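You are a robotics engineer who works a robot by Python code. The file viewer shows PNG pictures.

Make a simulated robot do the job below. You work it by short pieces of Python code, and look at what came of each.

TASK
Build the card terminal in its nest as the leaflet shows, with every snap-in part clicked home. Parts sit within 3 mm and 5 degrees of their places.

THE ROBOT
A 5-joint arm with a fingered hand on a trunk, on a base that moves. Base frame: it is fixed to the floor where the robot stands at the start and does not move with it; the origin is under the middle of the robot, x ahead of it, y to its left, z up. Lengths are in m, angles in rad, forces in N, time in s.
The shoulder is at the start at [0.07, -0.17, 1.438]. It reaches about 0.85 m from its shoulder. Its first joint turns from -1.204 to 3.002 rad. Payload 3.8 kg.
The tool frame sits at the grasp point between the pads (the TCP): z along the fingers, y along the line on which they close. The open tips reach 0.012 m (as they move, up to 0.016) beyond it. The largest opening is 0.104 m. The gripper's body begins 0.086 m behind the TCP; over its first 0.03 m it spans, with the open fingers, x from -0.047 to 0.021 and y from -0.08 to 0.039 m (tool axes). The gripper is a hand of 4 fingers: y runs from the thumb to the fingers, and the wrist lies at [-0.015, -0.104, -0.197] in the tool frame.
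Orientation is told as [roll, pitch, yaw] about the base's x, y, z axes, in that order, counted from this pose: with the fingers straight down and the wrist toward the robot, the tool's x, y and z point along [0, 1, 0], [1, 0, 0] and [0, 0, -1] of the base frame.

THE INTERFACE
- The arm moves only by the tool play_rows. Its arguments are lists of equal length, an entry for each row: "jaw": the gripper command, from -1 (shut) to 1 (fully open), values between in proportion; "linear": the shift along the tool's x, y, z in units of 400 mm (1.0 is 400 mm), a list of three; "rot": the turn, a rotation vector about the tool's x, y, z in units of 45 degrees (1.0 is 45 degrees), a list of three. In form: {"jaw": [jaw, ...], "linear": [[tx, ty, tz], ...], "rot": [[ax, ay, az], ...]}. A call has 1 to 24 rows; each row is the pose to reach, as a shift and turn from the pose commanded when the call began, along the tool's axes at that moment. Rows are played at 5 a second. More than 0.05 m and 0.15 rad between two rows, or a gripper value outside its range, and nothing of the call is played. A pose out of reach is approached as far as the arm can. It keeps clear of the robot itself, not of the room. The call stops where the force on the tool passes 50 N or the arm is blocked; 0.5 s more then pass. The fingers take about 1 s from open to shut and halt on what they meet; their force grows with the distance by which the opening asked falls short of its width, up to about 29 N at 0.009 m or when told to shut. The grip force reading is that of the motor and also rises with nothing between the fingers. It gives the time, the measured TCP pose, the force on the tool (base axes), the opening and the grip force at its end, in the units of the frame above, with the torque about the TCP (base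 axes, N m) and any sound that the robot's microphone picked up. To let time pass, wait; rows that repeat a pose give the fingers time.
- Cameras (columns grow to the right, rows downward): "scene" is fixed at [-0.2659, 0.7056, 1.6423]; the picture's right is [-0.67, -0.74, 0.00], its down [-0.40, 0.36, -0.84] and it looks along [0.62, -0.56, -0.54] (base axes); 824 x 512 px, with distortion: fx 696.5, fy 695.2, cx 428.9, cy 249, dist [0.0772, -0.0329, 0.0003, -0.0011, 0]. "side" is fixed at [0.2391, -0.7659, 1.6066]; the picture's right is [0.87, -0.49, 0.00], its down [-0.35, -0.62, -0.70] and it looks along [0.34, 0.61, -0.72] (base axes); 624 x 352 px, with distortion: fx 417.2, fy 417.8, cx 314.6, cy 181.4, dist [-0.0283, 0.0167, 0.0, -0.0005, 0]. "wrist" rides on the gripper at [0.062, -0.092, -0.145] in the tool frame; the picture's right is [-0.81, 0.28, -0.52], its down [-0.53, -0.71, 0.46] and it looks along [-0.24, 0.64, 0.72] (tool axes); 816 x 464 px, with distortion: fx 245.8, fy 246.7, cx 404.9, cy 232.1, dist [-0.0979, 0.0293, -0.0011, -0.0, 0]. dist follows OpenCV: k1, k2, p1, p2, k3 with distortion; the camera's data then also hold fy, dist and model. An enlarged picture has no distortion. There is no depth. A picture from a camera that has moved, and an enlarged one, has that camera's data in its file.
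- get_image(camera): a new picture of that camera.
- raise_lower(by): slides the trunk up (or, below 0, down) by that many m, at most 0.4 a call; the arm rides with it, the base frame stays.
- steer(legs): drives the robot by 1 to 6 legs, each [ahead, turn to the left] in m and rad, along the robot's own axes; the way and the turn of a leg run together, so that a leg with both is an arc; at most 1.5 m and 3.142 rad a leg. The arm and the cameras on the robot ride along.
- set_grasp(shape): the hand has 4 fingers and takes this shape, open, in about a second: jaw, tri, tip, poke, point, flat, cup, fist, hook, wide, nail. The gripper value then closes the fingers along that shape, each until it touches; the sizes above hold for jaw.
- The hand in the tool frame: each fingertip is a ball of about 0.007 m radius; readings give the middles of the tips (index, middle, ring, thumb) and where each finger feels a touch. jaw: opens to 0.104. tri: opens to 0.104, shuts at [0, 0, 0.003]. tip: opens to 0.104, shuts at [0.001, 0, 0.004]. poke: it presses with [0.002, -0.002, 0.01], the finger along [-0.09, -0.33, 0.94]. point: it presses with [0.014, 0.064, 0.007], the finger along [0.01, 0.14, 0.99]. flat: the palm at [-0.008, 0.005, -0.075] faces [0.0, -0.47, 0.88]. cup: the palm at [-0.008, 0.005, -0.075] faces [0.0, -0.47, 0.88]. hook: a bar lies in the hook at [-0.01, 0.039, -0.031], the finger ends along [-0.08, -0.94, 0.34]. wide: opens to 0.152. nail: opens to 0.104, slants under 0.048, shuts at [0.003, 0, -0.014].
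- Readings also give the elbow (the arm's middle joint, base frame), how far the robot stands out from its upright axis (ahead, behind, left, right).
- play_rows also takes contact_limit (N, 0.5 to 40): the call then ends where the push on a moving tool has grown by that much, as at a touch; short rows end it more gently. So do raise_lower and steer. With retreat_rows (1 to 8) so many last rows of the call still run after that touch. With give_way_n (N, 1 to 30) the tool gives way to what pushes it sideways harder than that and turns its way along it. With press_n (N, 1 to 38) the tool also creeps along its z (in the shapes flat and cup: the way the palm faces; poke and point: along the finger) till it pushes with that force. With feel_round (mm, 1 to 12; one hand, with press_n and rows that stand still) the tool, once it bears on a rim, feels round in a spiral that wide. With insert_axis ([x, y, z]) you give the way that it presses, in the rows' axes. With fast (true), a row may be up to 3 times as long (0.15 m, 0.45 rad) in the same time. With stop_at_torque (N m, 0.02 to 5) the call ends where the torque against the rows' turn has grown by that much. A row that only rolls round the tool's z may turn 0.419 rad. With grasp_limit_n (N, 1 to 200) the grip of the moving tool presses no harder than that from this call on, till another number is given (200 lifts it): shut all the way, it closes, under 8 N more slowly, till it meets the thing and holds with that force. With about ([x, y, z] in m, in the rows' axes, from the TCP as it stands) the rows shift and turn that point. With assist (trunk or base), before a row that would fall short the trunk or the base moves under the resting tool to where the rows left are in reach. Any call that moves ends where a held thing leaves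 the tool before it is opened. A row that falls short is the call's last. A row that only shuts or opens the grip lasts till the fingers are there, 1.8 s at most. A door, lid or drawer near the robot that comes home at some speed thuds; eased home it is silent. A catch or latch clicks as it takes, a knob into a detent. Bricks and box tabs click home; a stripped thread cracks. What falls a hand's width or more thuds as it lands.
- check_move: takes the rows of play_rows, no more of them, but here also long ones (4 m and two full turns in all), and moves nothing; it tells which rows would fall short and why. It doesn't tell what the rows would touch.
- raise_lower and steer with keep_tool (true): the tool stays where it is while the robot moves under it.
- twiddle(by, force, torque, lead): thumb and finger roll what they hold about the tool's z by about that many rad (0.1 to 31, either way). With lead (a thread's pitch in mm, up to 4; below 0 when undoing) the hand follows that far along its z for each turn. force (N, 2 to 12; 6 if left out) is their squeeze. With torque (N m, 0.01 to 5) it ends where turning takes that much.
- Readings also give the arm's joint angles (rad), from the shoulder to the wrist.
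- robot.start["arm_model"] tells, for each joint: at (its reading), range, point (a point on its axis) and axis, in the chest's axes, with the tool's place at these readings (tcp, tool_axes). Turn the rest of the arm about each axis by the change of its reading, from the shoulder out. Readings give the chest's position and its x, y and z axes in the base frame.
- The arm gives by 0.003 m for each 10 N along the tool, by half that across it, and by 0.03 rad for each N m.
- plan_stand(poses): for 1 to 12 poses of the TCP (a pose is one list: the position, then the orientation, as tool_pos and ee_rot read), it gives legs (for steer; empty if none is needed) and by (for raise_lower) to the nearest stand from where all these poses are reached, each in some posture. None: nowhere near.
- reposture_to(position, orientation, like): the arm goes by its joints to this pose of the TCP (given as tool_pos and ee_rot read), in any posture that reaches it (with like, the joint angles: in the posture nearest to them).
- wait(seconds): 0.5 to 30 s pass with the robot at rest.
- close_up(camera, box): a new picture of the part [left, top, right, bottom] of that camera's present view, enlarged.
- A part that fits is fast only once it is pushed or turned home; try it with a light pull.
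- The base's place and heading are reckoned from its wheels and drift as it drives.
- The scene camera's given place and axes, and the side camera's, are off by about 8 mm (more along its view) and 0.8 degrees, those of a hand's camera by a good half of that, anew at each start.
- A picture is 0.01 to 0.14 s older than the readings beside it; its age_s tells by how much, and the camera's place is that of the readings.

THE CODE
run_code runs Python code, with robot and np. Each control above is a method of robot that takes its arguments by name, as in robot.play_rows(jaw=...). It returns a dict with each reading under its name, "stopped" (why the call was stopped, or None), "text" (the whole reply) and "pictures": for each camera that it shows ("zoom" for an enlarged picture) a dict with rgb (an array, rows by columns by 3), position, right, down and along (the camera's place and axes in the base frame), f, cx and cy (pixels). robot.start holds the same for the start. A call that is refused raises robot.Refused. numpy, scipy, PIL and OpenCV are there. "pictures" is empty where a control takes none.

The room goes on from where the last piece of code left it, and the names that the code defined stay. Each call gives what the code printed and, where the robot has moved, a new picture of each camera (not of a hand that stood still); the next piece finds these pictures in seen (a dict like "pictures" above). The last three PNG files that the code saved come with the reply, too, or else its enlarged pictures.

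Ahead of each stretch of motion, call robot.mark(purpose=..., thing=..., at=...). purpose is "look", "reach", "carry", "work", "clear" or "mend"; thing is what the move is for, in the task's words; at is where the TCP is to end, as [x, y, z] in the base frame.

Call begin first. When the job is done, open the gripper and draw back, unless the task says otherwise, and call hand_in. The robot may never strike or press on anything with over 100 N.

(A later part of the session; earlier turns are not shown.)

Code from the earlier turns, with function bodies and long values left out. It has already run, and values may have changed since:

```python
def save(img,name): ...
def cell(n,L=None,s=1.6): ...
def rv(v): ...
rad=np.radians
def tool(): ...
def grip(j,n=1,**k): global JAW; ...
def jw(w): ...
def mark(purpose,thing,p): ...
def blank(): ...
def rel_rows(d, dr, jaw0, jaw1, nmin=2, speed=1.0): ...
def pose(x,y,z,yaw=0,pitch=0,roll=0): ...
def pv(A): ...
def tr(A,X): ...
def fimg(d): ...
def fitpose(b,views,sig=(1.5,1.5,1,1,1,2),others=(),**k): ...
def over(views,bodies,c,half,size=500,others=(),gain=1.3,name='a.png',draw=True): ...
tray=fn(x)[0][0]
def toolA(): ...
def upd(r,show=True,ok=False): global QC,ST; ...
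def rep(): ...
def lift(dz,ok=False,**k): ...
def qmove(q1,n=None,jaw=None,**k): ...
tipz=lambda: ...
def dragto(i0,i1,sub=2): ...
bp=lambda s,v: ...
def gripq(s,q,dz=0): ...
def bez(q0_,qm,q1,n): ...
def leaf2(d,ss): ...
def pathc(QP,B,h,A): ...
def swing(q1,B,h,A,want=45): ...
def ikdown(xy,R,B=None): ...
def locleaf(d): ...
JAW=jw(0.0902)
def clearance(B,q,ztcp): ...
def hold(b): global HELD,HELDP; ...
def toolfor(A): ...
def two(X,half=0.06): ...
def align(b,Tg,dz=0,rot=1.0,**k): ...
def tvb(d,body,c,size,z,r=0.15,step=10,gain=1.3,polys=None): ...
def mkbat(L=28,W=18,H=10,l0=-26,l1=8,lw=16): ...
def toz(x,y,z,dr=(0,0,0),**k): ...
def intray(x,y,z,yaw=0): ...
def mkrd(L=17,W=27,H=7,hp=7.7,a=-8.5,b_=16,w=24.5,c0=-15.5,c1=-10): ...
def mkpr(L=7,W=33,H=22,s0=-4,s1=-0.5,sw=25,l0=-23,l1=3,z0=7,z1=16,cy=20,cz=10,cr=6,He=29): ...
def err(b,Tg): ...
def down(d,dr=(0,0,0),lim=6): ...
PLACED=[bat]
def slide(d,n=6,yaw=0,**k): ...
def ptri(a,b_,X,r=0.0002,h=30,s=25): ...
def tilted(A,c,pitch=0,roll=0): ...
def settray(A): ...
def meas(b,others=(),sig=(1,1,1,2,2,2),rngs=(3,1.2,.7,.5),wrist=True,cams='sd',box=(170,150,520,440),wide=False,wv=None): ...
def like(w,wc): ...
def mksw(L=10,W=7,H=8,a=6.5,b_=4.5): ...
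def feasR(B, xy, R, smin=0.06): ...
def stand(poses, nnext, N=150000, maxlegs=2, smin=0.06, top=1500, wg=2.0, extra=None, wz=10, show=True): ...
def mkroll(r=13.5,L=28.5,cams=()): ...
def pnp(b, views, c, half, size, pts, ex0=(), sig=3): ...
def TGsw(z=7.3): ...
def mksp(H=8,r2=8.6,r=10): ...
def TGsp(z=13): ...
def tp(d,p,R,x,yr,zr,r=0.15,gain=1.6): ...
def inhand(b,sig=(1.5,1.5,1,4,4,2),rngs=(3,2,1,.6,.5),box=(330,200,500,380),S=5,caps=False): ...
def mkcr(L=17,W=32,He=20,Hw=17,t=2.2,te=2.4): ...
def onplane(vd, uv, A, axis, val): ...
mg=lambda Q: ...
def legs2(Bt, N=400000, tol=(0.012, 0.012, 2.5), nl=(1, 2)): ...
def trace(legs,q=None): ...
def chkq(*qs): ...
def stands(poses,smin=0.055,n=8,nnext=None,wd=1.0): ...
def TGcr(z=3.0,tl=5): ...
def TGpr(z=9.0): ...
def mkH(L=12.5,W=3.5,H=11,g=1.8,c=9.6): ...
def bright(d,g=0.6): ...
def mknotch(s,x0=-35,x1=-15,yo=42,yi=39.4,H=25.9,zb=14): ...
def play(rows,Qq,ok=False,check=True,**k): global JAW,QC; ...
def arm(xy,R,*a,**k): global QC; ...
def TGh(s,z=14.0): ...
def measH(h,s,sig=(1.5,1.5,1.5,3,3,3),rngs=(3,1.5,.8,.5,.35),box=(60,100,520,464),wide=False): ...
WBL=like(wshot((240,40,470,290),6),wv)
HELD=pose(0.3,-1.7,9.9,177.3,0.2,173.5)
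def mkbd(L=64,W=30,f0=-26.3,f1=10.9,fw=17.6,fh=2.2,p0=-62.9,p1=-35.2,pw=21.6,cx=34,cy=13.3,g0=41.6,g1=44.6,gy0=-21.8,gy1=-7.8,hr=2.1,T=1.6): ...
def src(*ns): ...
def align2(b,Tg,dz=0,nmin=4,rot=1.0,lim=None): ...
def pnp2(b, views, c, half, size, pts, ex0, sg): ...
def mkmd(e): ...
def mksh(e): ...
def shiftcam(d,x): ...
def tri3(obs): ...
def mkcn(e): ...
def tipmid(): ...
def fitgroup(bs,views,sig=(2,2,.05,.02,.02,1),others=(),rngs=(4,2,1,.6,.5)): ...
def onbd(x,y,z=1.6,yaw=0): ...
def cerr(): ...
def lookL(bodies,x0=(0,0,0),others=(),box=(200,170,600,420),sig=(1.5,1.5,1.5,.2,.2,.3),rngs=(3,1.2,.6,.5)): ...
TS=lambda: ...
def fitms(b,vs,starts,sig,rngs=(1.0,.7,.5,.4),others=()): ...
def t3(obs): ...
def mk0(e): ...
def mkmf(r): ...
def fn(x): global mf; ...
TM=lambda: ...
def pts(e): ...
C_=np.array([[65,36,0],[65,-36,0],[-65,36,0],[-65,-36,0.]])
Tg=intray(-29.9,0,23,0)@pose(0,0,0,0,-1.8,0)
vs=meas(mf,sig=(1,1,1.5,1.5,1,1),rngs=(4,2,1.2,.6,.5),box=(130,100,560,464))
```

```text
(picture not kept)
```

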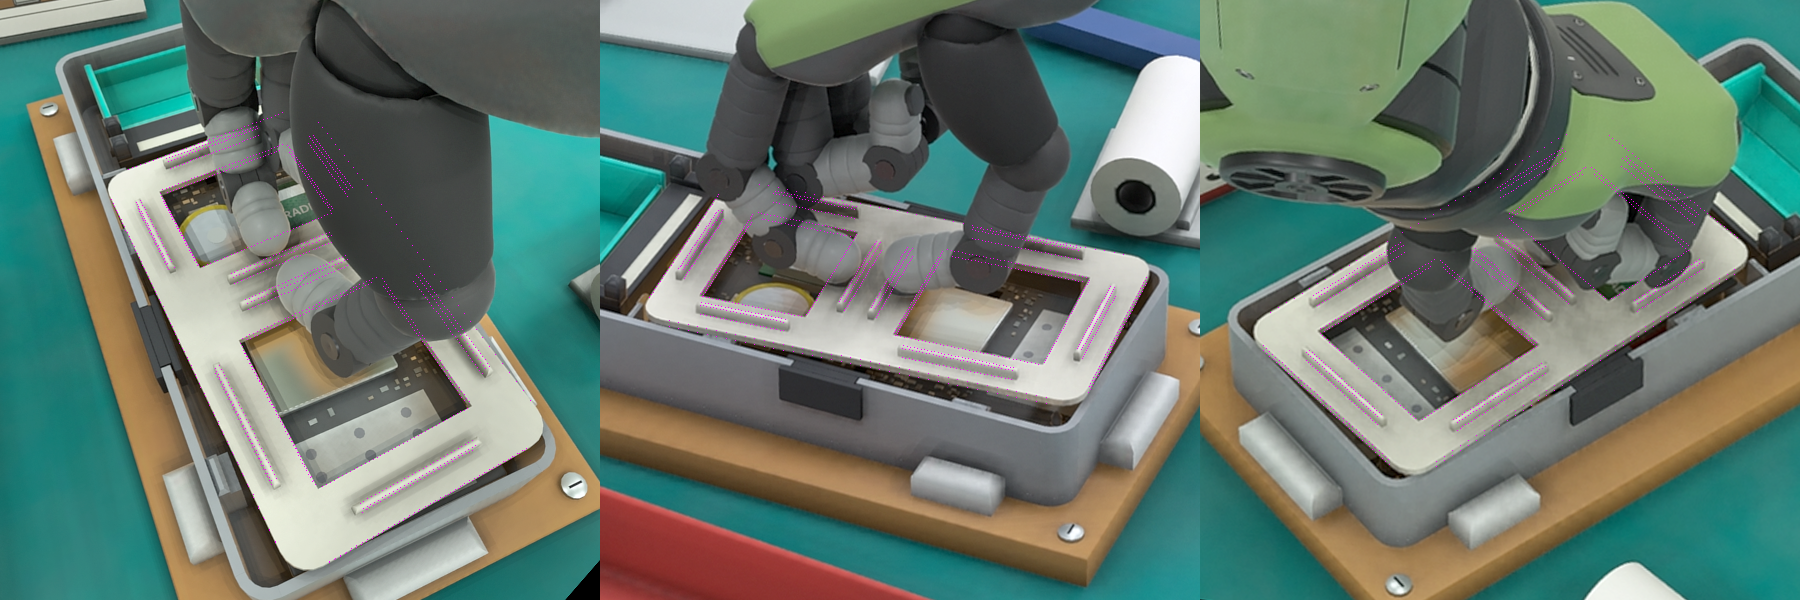

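```python
blank()
hold(mf)
w=rad(np.array([0,0,-4.1]));p=tool()[0]*1e3;Tg=TM();d=Tg[:3,3]+rv(w)@(p-mf.pose[:3,3])-p;d[2]=0.4;print(d)
rows,dz,Qq=rel_rows(d/1e3,w,JAW,JAW,nmin=4);print(dz)
pre=0.0005-dz.min() if dz.min()<-0.0003 else 0
if pre: lift(pre)
play(rows,Qq);rep()
mf.pose=toolA()@HELD
vs=meas(mf,sig=(1.5,1.5,1.5,2,2,2),rngs=(5,2,1.2,.6,.5),box=(130,100,560,464))
print(err(mf,TM()),ST.get('touch'));hold(mf)
print((tr(np.linalg.inv(tray.pose)@mf.pose,C_)).round(2))
over(vs,[mf],(-30,0,34),85,size=600)
```

```text
[-0.682   0.3338  0.4   ]
[ 0.     -0.0003 -0.0011 -0.0019 -0.0023]
t=595.3 tcp [-20.4   1.7  33.5] rpy [8.19 1.26 3.77] F [-0.4, -0.4, -0.7] w 0.0053 gf 6.7  
t=596.5 tcp [-21.3   3.3  31.1] rpy [ 8.31  0.97 -0.24] F [-0.5, 0.6, -0.1] w 0.0053 gf 7.3  
tray [-0.04  0.46  9.99  0.05  0.07 -0.06]
fit [((711, 635), 'inl 601', '0.04')] sd [0.03 0.03 0.11 0.09 0.06 0.02]
cam moved [ 0.06 -0.72  1.5  -0.09 -0.05 -0.14]
tcp moved by [ 0.06 -0.72  1.5 ] turn [-0.09 -0.05 -0.14]
fit [((659, 596), 'inl 481', '0.10'), ((783, 694), 'inl 656', '0.07'), ((638, 522), 'inl 468', '0.07')] sd [0.02 0.03 0.03 0.06 0.03 0.04]
mid [-30.26  -0.7   37.1    4.7    2.84   1.89]
in shell [-30.26  -1.16  27.07   4.65   2.76   1.94]
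[-0.25 -1.15  4.07  1.83  2.85  4.59] [[-0.0016, 0.0043, -0.0076], None, None, [-0.0012, -0.0077, -0.0081]]
[[ 31.6   39.97  25.16]
 [ 37.31 -31.76  22.72]
 [-97.82  29.45  31.43]
 [-92.11 -42.28  28.99]]
at 597 s; pictures: scene, wrist, side, z.png, a.png
```

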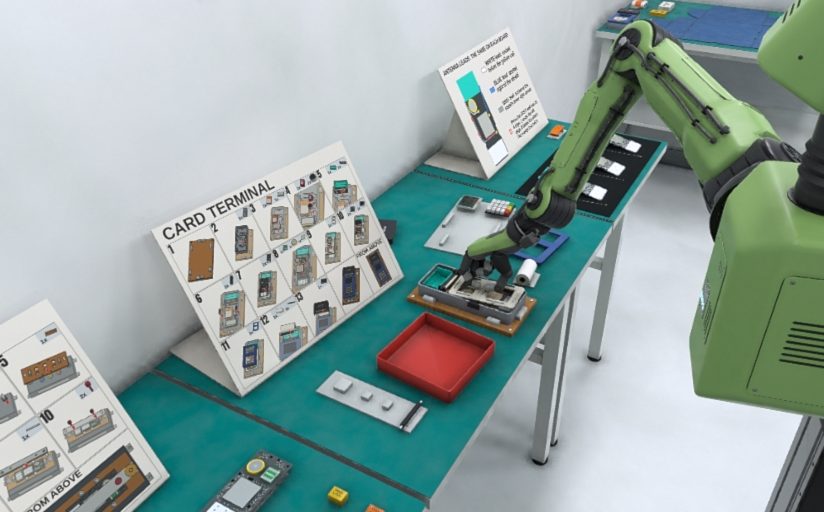

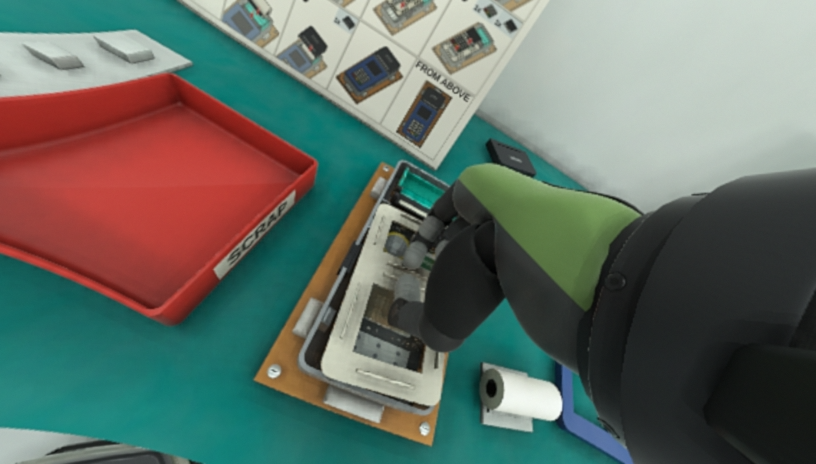

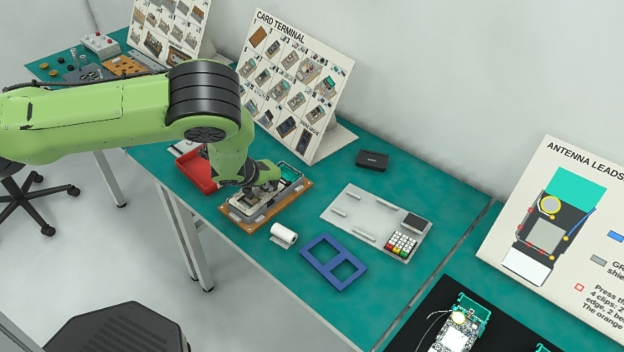

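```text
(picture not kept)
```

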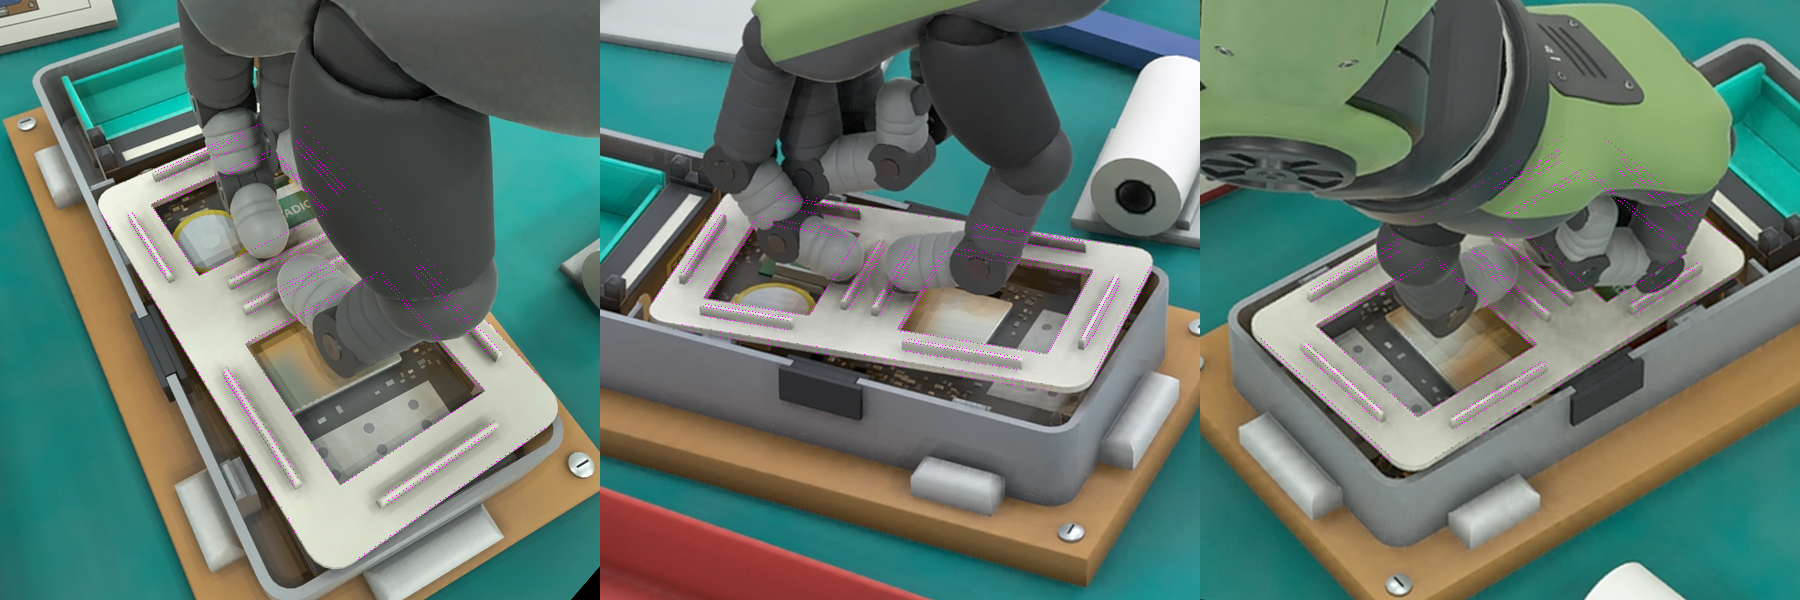

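```python
blank()
r=grip(-1,3,grasp_limit_n=2.5)
vs=meas(mf,sig=(1.5,1.5,1.5,2,3,3),rngs=(6,3,1.2,.6,.5),box=(130,100,560,464))
fitpose(mf,vs,sig=(1,1,1,2,1,1),rngs=(2,1,.6,.5),others=[tray])
print(err(mf,TM()),ST.get('touch'));hold(mf);print(pv(HELD))
print((tr(np.linalg.inv(tray.pose)@mf.pose,C_)).round(2))
over(vs,[mf],(-30,0,34),85,size=600)
```

```text
t=597.6 tcp [-21.    2.4  32.4] rpy [ 8.37  1.09 -0.43] F [0.0, -0.2, -0.8] w 0.0052 gf 2.5  {'mean force': [0.12, -0.04, 0.01]}
tray [-0.04  0.44  9.99  0.05  0.07 -0.06]
fit [((647, 626), 'inl 591', '0.04')] sd [0.03 0.03 0.11 0.09 0.06 0.02]
cam moved [ 0.03 -0.04 -0.04 -0.08 -0.05  0.  ]
tcp moved by [ 0.03 -0.04 -0.04] turn [-0.08 -0.05  0.  ]
fit [((663, 609), 'inl 529', '0.09'), ((824, 730), 'inl 662', '0.08'), ((644, 513), 'inl 462', '0.07')] sd [0.02 0.03 0.03 0.06 0.04 0.04]
mid [-30.11  -0.47  36.29   3.86  -0.27   0.02]
in shell [-30.1   -0.91  26.26   3.81  -0.35   0.07]
fit [((663, 609), 'inl 528', '0.09'), ((824, 729), 'inl 664', '0.08'), ((644, 513), 'inl 462', '0.07')] sd [0.02 0.03 0.03 0.06 0.04 0.04]
mid [-30.11  -0.47  36.29   3.86  -0.27   0.02]
[-0.09 -0.91  3.26  0.09 -0.34  3.81] [[-0.0009, 0.0039, -0.0073], None, None, [-0.0023, -0.0072, -0.0084]]
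[ -2.34  -9.22  -4.18  85.56   0.72 171.6 ]
[[ 32.37  39.33  26.7 ]
 [ 37.15 -32.51  26.61]
 [-97.34  30.69  25.91]
 [-92.56 -41.15  25.82]]
at 598 s; pictures: scene, wrist, side, z.png, a.png
```

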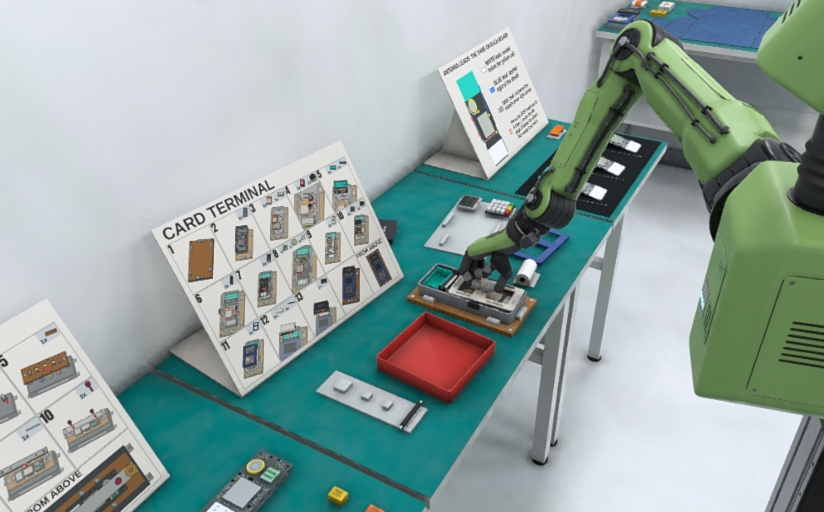

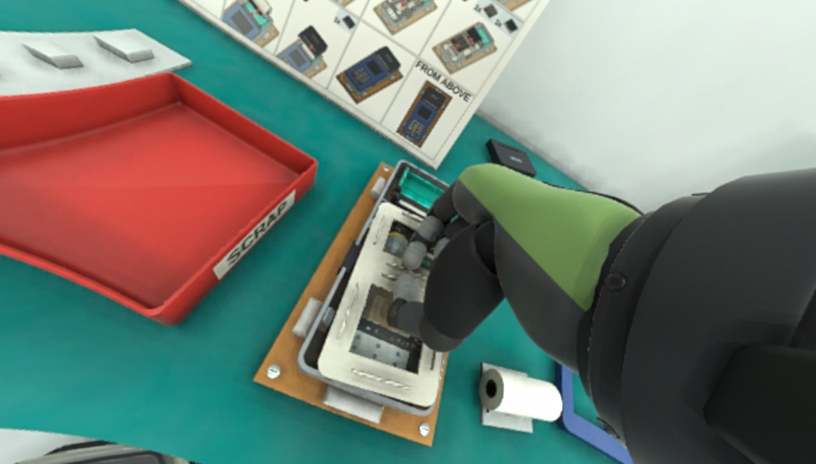

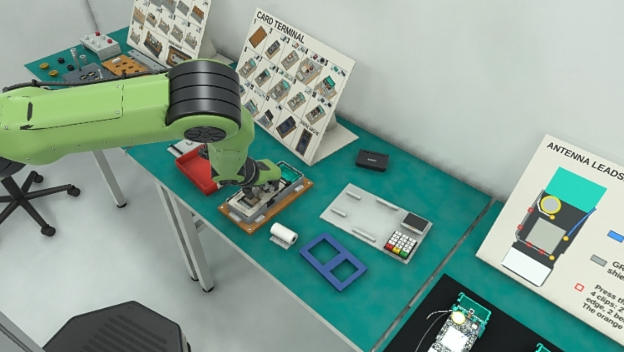

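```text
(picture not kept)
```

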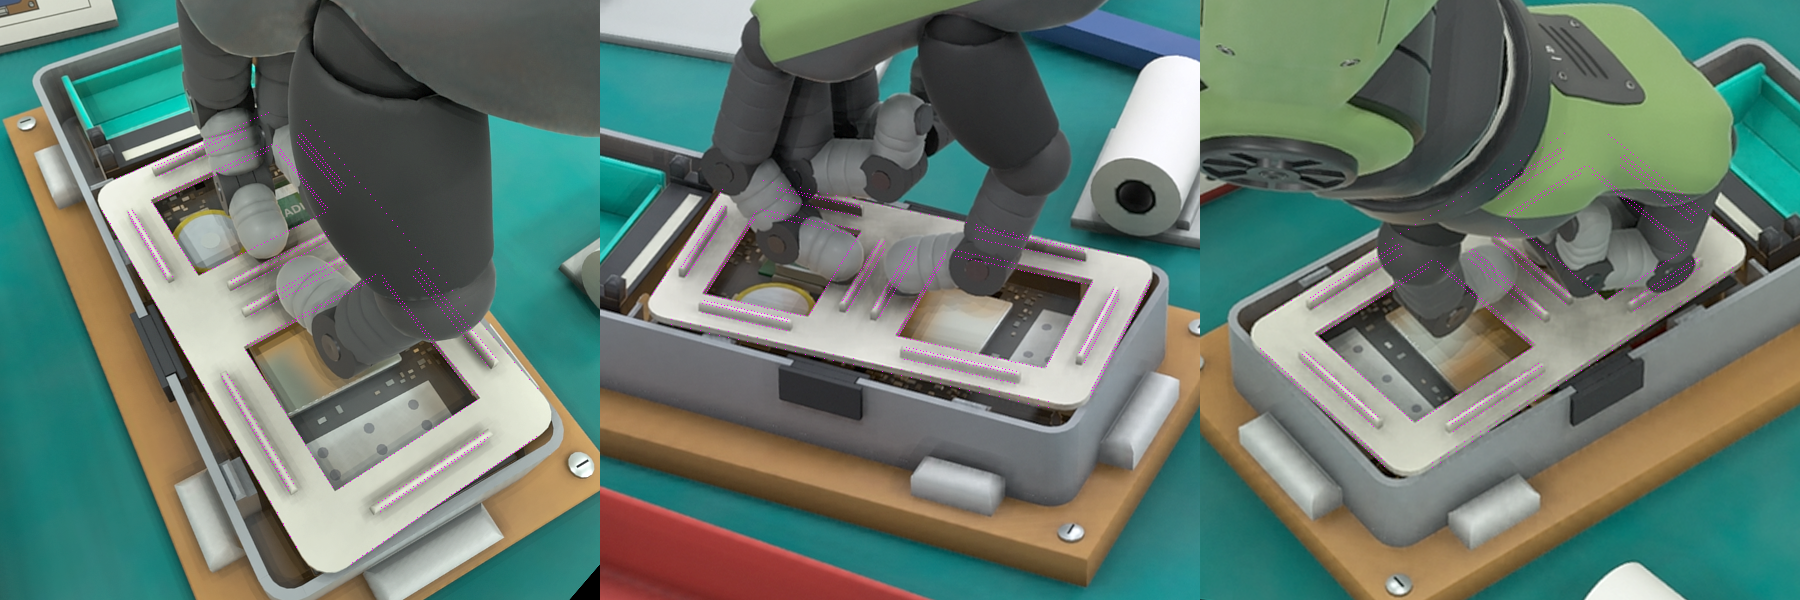

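```python
blank()
w=rad(np.array([0,0,-3.8]));p=tool()[0]*1e3;Tg=TM();d=Tg[:3,3]+rv(w)@(p-mf.pose[:3,3])-p;d[2]=0.4;print(d)
rows,dz,Qq=rel_rows(d/1e3,w,JAW,JAW,nmin=4);print(dz)
pre=0.0004-dz.min() if dz.min()<-0.0003 else 0
if pre: lift(pre)
play(rows,Qq);rep()
mf.pose=toolA()@HELD
vs=meas(mf,sig=(1.5,1.5,1.5,2,2,3),rngs=(6,2,1.2,.6,.5),box=(130,100,560,464))
print(err(mf,TM()),ST.get('touch'));hold(mf);print(pv(HELD))
print((tr(np.linalg.inv(tray.pose)@mf.pose,C_)).round(2))
over(vs,[mf],(-30,0,34),85,size=600)
```

```text
[0.2614 0.2921 0.4   ]
[ 0.     -0.0004 -0.0012 -0.0023 -0.0028]
t=598.1 tcp [-20.6   1.4  35.2] rpy [ 8.25  0.92 -0.26] F [-0.1, 0.3, -1.1] w 0.0052 gf 2.4  
t=599.2 tcp [-19.8   2.2  32.7] rpy [ 8.42  0.92 -4.21] F [0.2, -0.2, -0.9] w 0.0052 gf 2.2  
tray [-0.03  0.43  9.98  0.05  0.07 -0.06]
fit [((712, 645), 'inl 534', '0.06')] sd [0.03 0.03 0.08 0.1  0.05 0.03]
cam moved [-0.55  0.34 -0.89  0.03 -0.02  0.04]
tcp moved by [-0.55  0.34 -0.89] turn [ 0.03 -0.02  0.04]
fit [((731, 680), 'inl 537', '0.07'), ((833, 762), 'inl 709', '0.07'), ((669, 548), 'inl 450', '0.08')] sd [0.02 0.02 0.03 0.06 0.03 0.03]
mid [-29.39   1.06  36.3   -3.91  -0.32  -0.06]
in shell [-29.39   0.63  26.29  -3.97  -0.38   0.01]
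[ 0.61  0.63  3.29 -0.01 -0.39 -3.97] [[-0.0014, 0.0039, -0.0075], None, None, [-0.0003, -0.0079, -0.0074]]
[ -1.48  -8.95  -4.6   89.56   1.18 171.51]
[[ 37.94  32.04  26.73]
 [ 32.96 -39.78  26.72]
 [-91.74  41.04  25.86]
 [-96.72 -30.79  25.85]]
at 599 s; pictures: scene, wrist, side, z.png, a.png
```

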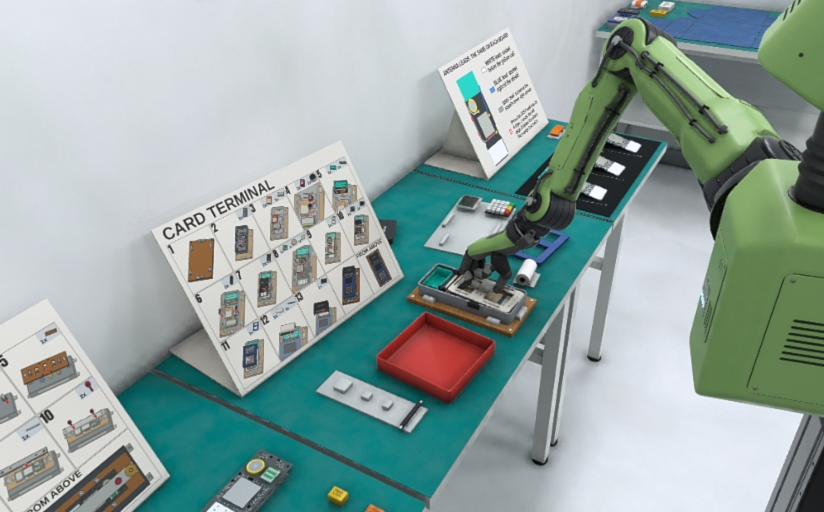

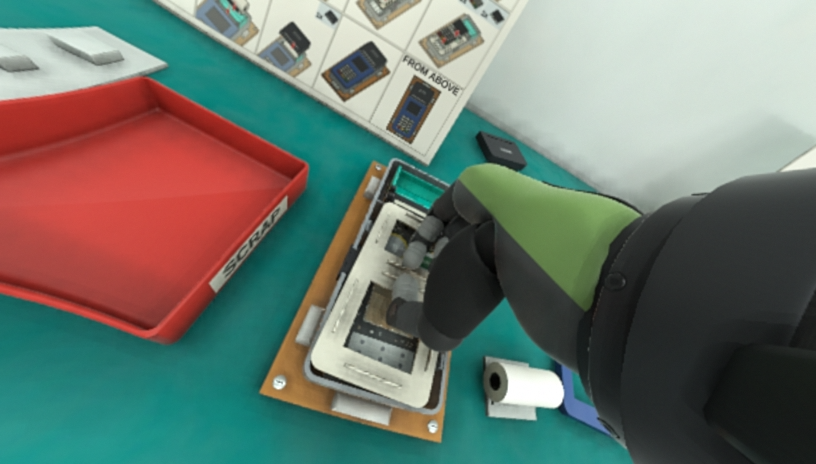

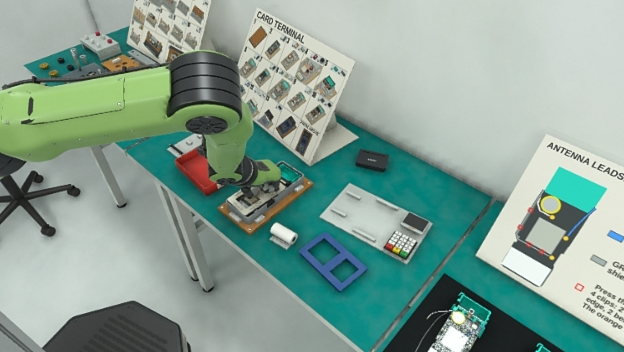

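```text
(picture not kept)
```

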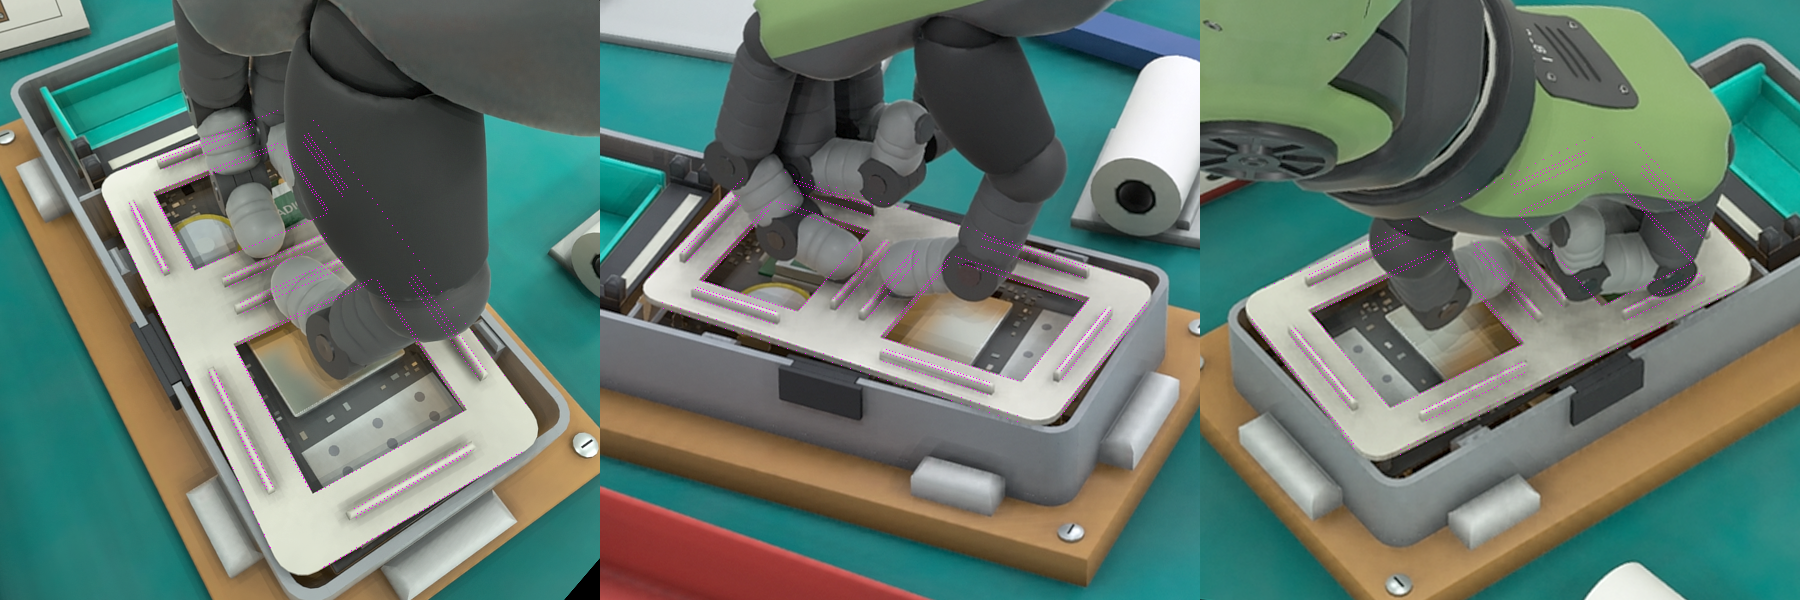

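```python
blank()
w=rad(np.array([0,0,3.95]));p=tool()[0]*1e3;Tg=intray(-29.8,0,23);d=Tg[:3,3]+rv(w)@(p-mf.pose[:3,3])-p;d[2]=0.4;print(d)
rows,dz,Qq=rel_rows(d/1e3,w,JAW,JAW,nmin=4);print(dz)
play(rows,Qq);rep()
mf.pose=toolA()@HELD
vs=meas(mf,sig=(1.5,1.5,1.5,2,2,3),rngs=(6,2,1.2,.6,.5),box=(130,100,560,464))
print(err(mf,TM()),ST.get('touch'));hold(mf);print(pv(HELD))
print((tr(np.linalg.inv(tray.pose)@mf.pose,C_)).round(2))
over(vs,[mf],(-30,0,34),85,size=600)
```

```text
[-0.5373 -0.0124  0.4   ]
[0.     0.0005 0.0016 0.0025 0.0028]
t=600.3 tcp [-22.    1.9  34.8] rpy [ 8.42  1.09 -0.16] F [0.3, 0.9, 0.1] w 0.0052 gf 2.4  
tray [-0.02  0.44  9.98  0.04  0.07 -0.06]
fit [((693, 660), 'inl 631', '0.04')] sd [0.03 0.03 0.09 0.09 0.05 0.02]
cam moved [ 0.14  0.05 -0.02 -0.09 -0.12 -0.05]
tcp moved by [ 0.14  0.05 -0.02] turn [-0.09 -0.12 -0.05]
fit [((725, 681), 'inl 541', '0.09'), ((824, 714), 'inl 661', '0.07'), ((640, 512), 'inl 475', '0.07')] sd [0.02 0.02 0.03 0.06 0.04 0.04]
mid [-29.87   0.35  39.4   -0.03  -0.53  -0.39]
in shell [-29.88  -0.09  29.38  -0.08  -0.6   -0.33]
[ 0.13 -0.09  6.38 -0.33 -0.6  -0.08] [[-0.0008, 0.0046, -0.007], None, None, [-0.0005, -0.0075, -0.0069]]
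[ -0.91  -8.08  -4.63  89.58   1.57 171.18]
[[ 35.17  35.82  29.85]
 [ 35.07 -36.18  30.27]
 [-94.83  35.99  28.49]
 [-94.93 -36.01  28.91]]
at 600 s; pictures: scene, wrist, side, z.png, a.png
```

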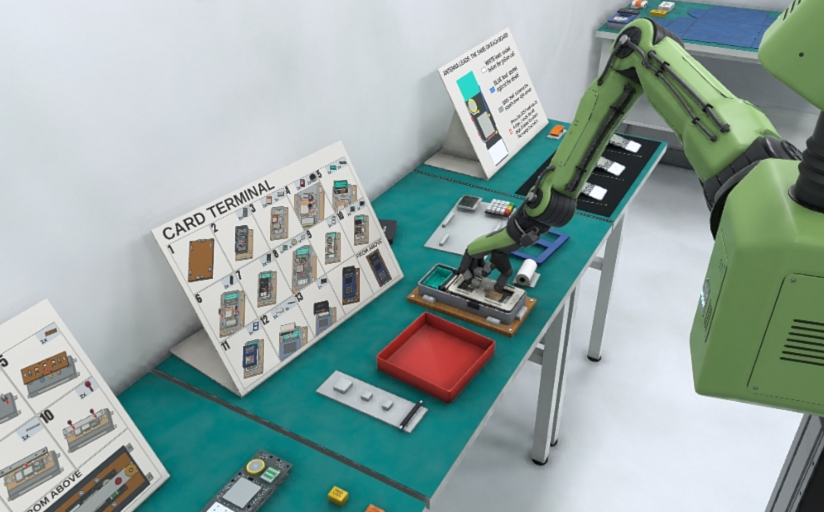

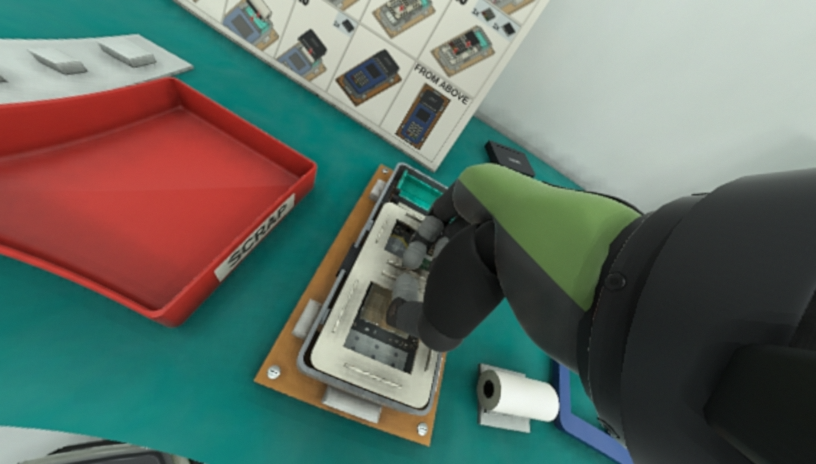

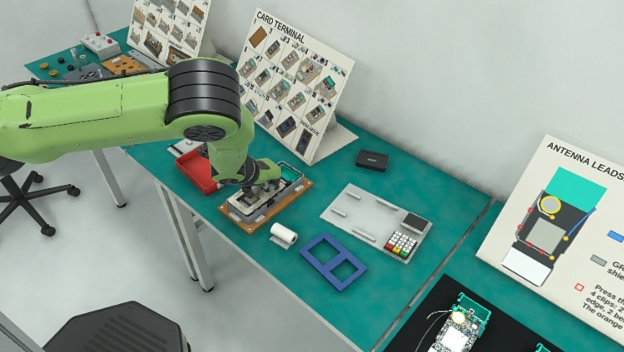

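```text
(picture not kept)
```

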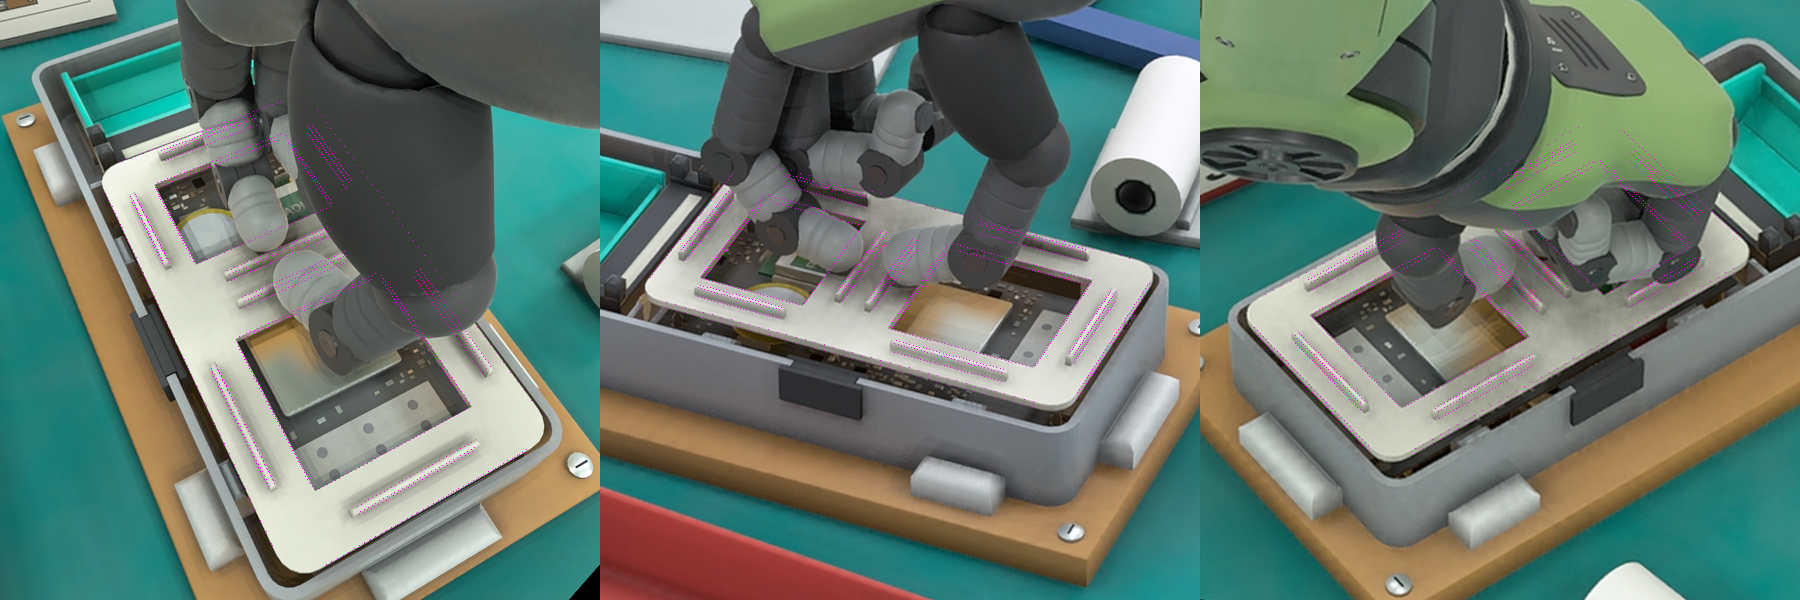

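```python
blank()
r=lift(-0.0072,ok=True,contact_limit=3)
mf.pose=TM()@pose(0,0,0.5)
vs=meas(mf,sig=(1,1,1.5,1.5,1,1.5),rngs=(4,2,1.2,.6,.5),box=(130,100,560,464))
print(err(mf,TM()),ST.get('touch'))
print((tr(np.linalg.inv(tray.pose)@mf.pose,C_)).round(2))
over(vs,[mf],(-30,0,34),85,size=600)
```

```text
t=601.2 tcp [-20.8   1.8  28.3] rpy [ 8.37  1.2  -0.38] F [-0.4, -0.9, -0.8] w 0.0052 gf 2.4  
tray [-0.04  0.43  9.98  0.06  0.07 -0.06]
fit [((708, 671), 'inl 646', '0.05')] sd [0.03 0.03 0.09 0.1  0.05 0.02]
cam moved [-0.13 -0.41  0.49 -0.14 -0.24  0.09]
tcp moved by [-0.13 -0.41  0.49] turn [-0.14 -0.24  0.09]
fit [((735, 685), 'inl 535', '0.11'), ((770, 691), 'inl 596', '0.09'), ((587, 507), 'inl 455', '0.07')] sd [0.02 0.02 0.03 0.06 0.04 0.04]
mid [-30.16   0.46  32.93  -0.13  -0.07   0.03]
in shell [-30.15   0.04  22.92  -0.19  -0.14   0.09]
[-0.15  0.04 -0.08  0.09 -0.14 -0.19] [[-0.001, 0.0033, -0.0071], None, None, [-0.0013, -0.0082, -0.0078]]
[[ 34.97  35.83  23.13]
 [ 34.73 -36.17  23.02]
 [-95.03  36.25  22.82]
 [-95.27 -35.75  22.71]]
at 601 s; pictures: scene, wrist, side, z.png, a.png
```

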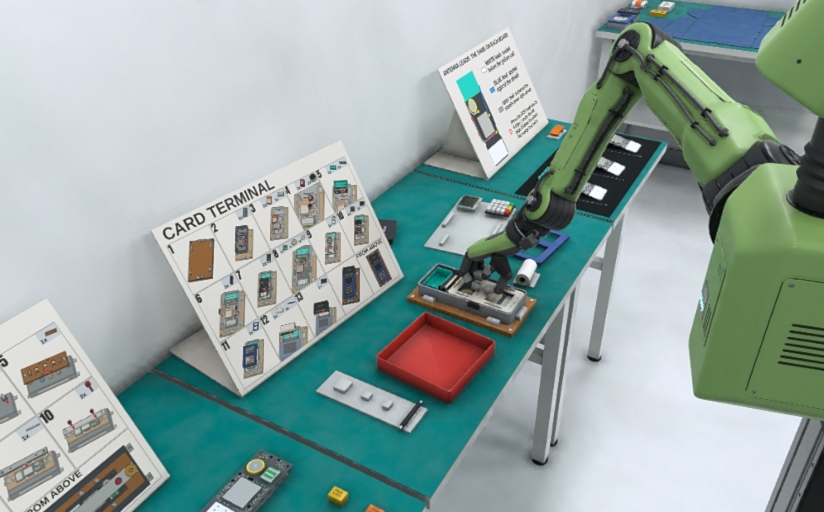

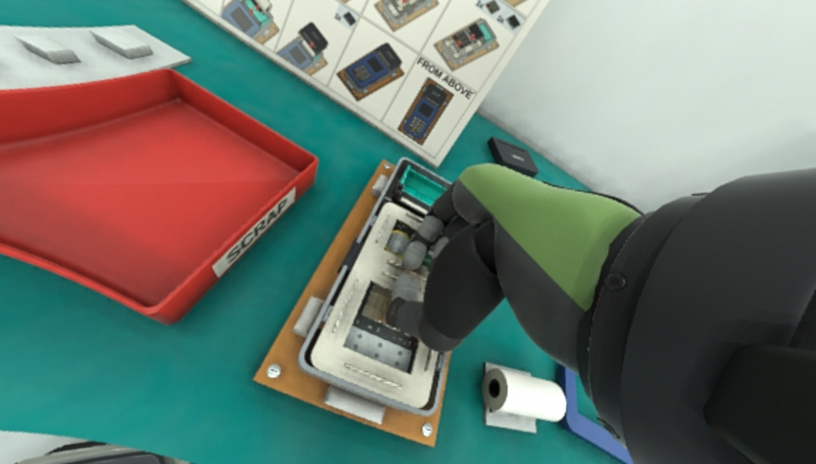

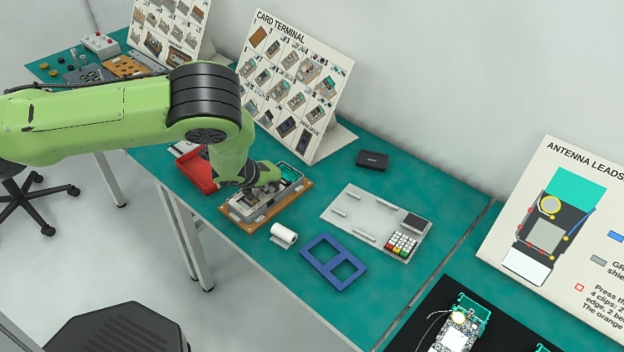

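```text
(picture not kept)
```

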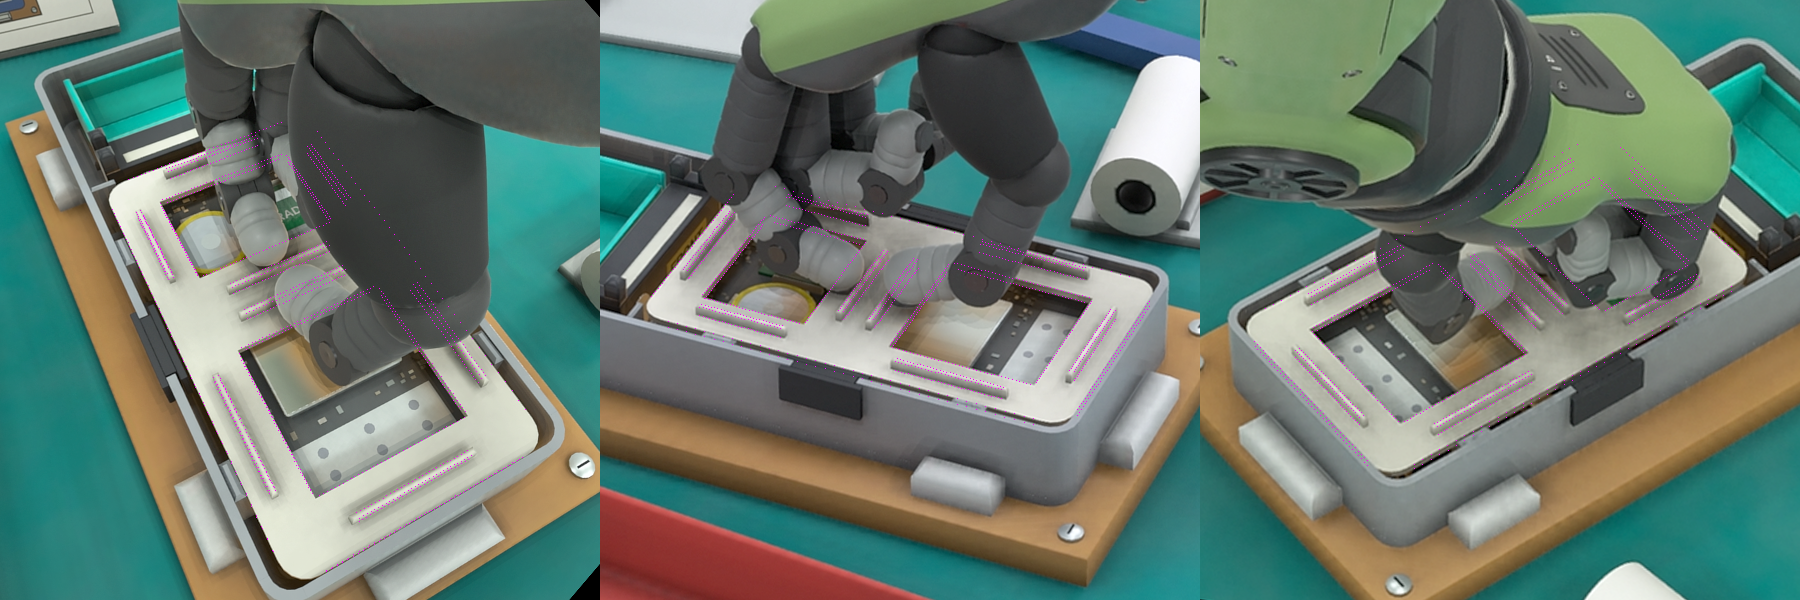

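```python
blank()
mark('work','mid-frame',tool()[0]-[0,0,0.002])
r=lift(-0.007,ok=True,contact_limit=9)
print(ST.get('touch'))
```

```text
>> ['heard: snap']
t=602.2 tcp [-20.7   2.7  27. ] rpy [ 8.37  0.92 -0.29] F [1.9, -0.4, 1.3] w 0.0061 gf 2.8 the force on the tool changed by as much as was asked; the commanded pose is now the measured one {'heard': 'snap'}
[[0.0015, 0.0051, -0.0079], None, None, [-0.0011, -0.0082, -0.0081]]
at 602 s; pictures: scene, wrist, side, z.png
```

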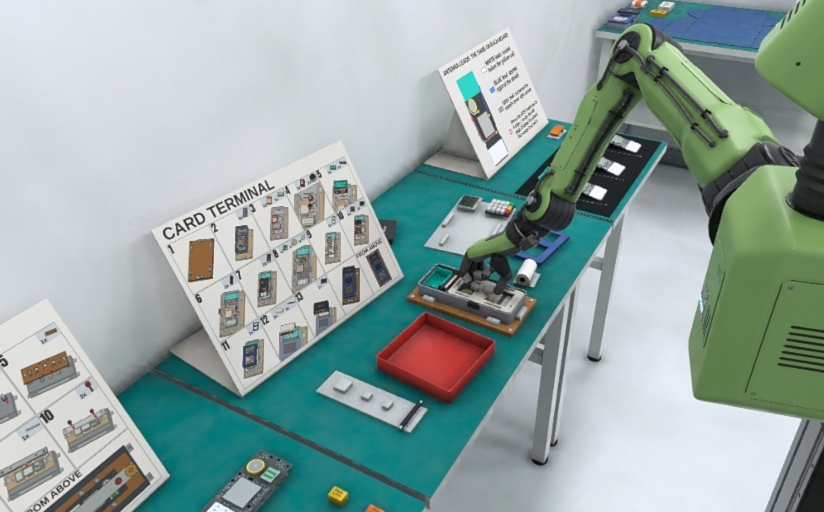

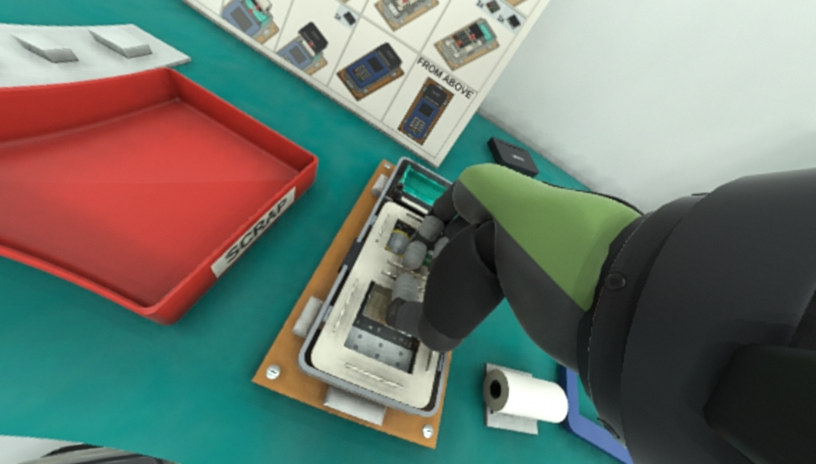

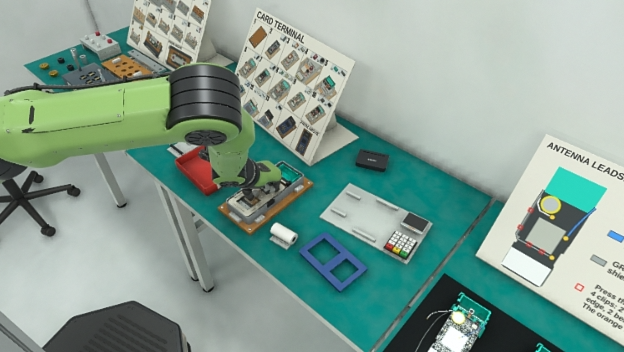

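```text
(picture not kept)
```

```python
blank()
p=tool()[0];mark('clear','mid-frame',p+[0,0,0.045])
grip(jw(0.011),1);hold(None)
lift(0.045)
PLACED.append(mf)
vs=meas(mf,sig=(.7,.7,.5,.5,.5,.5),rngs=(2,1.2,.6,.5),box=(130,100,560,464))
GV=two(np.array([0.135,-0.335,0.015]),0.095)
for d in GV: fimg(d)
over(GV+[WBL],[],(95,-340,16),48,size=620,name='a.png')
over(GV+[WBL],[],(173,-330,16),45,size=620,name='b.png')
save(np.hstack([cell(11,s=1.2),cell(14,s=1.2),cell(15,s=1.2)]),'c.png')
```

```text
t=603.3 tcp [-21.    2.7  26.6] rpy [ 8.42  1.09 -0.35] F [0.0, 0.0, 0.9] w 0.0121 gf 0.0  {'mean force': [0.14, -0.22, 1.53]}
t=604.4 tcp [-19.8   1.8  70.9] rpy [ 8.42  1.09 -0.35] F [0.8, 0.1, 0.3] w 0.0114 gf 0.2  
tray [ 0.21  0.41  9.98  0.09  0.07 -0.05]
fit [((704, 666), 'inl 651', '0.04')] sd [0.06 0.08 0.09 0.1  0.05 0.02]
cam moved [ 0.63 -0.43  0.2  -0.05 -0.06 -0.  ]
tcp moved by [ 0.63 -0.43  0.2 ] turn [-0.05 -0.06 -0.  ]
fit [((917, 825), 'inl 759', '0.09'), ((979, 915), 'inl 881', '0.07'), ((950, 863), 'inl 798', '0.06')] sd [0.02 0.02 0.02 0.05 0.03 0.03]
mid [-29.7    0.34  32.93  -0.13   0.07   0.01]
in shell [-29.95  -0.04  22.91  -0.21  -0.     0.06]
at 604 s; pictures: scene, wrist, side, a.png, b.png, c.png
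```

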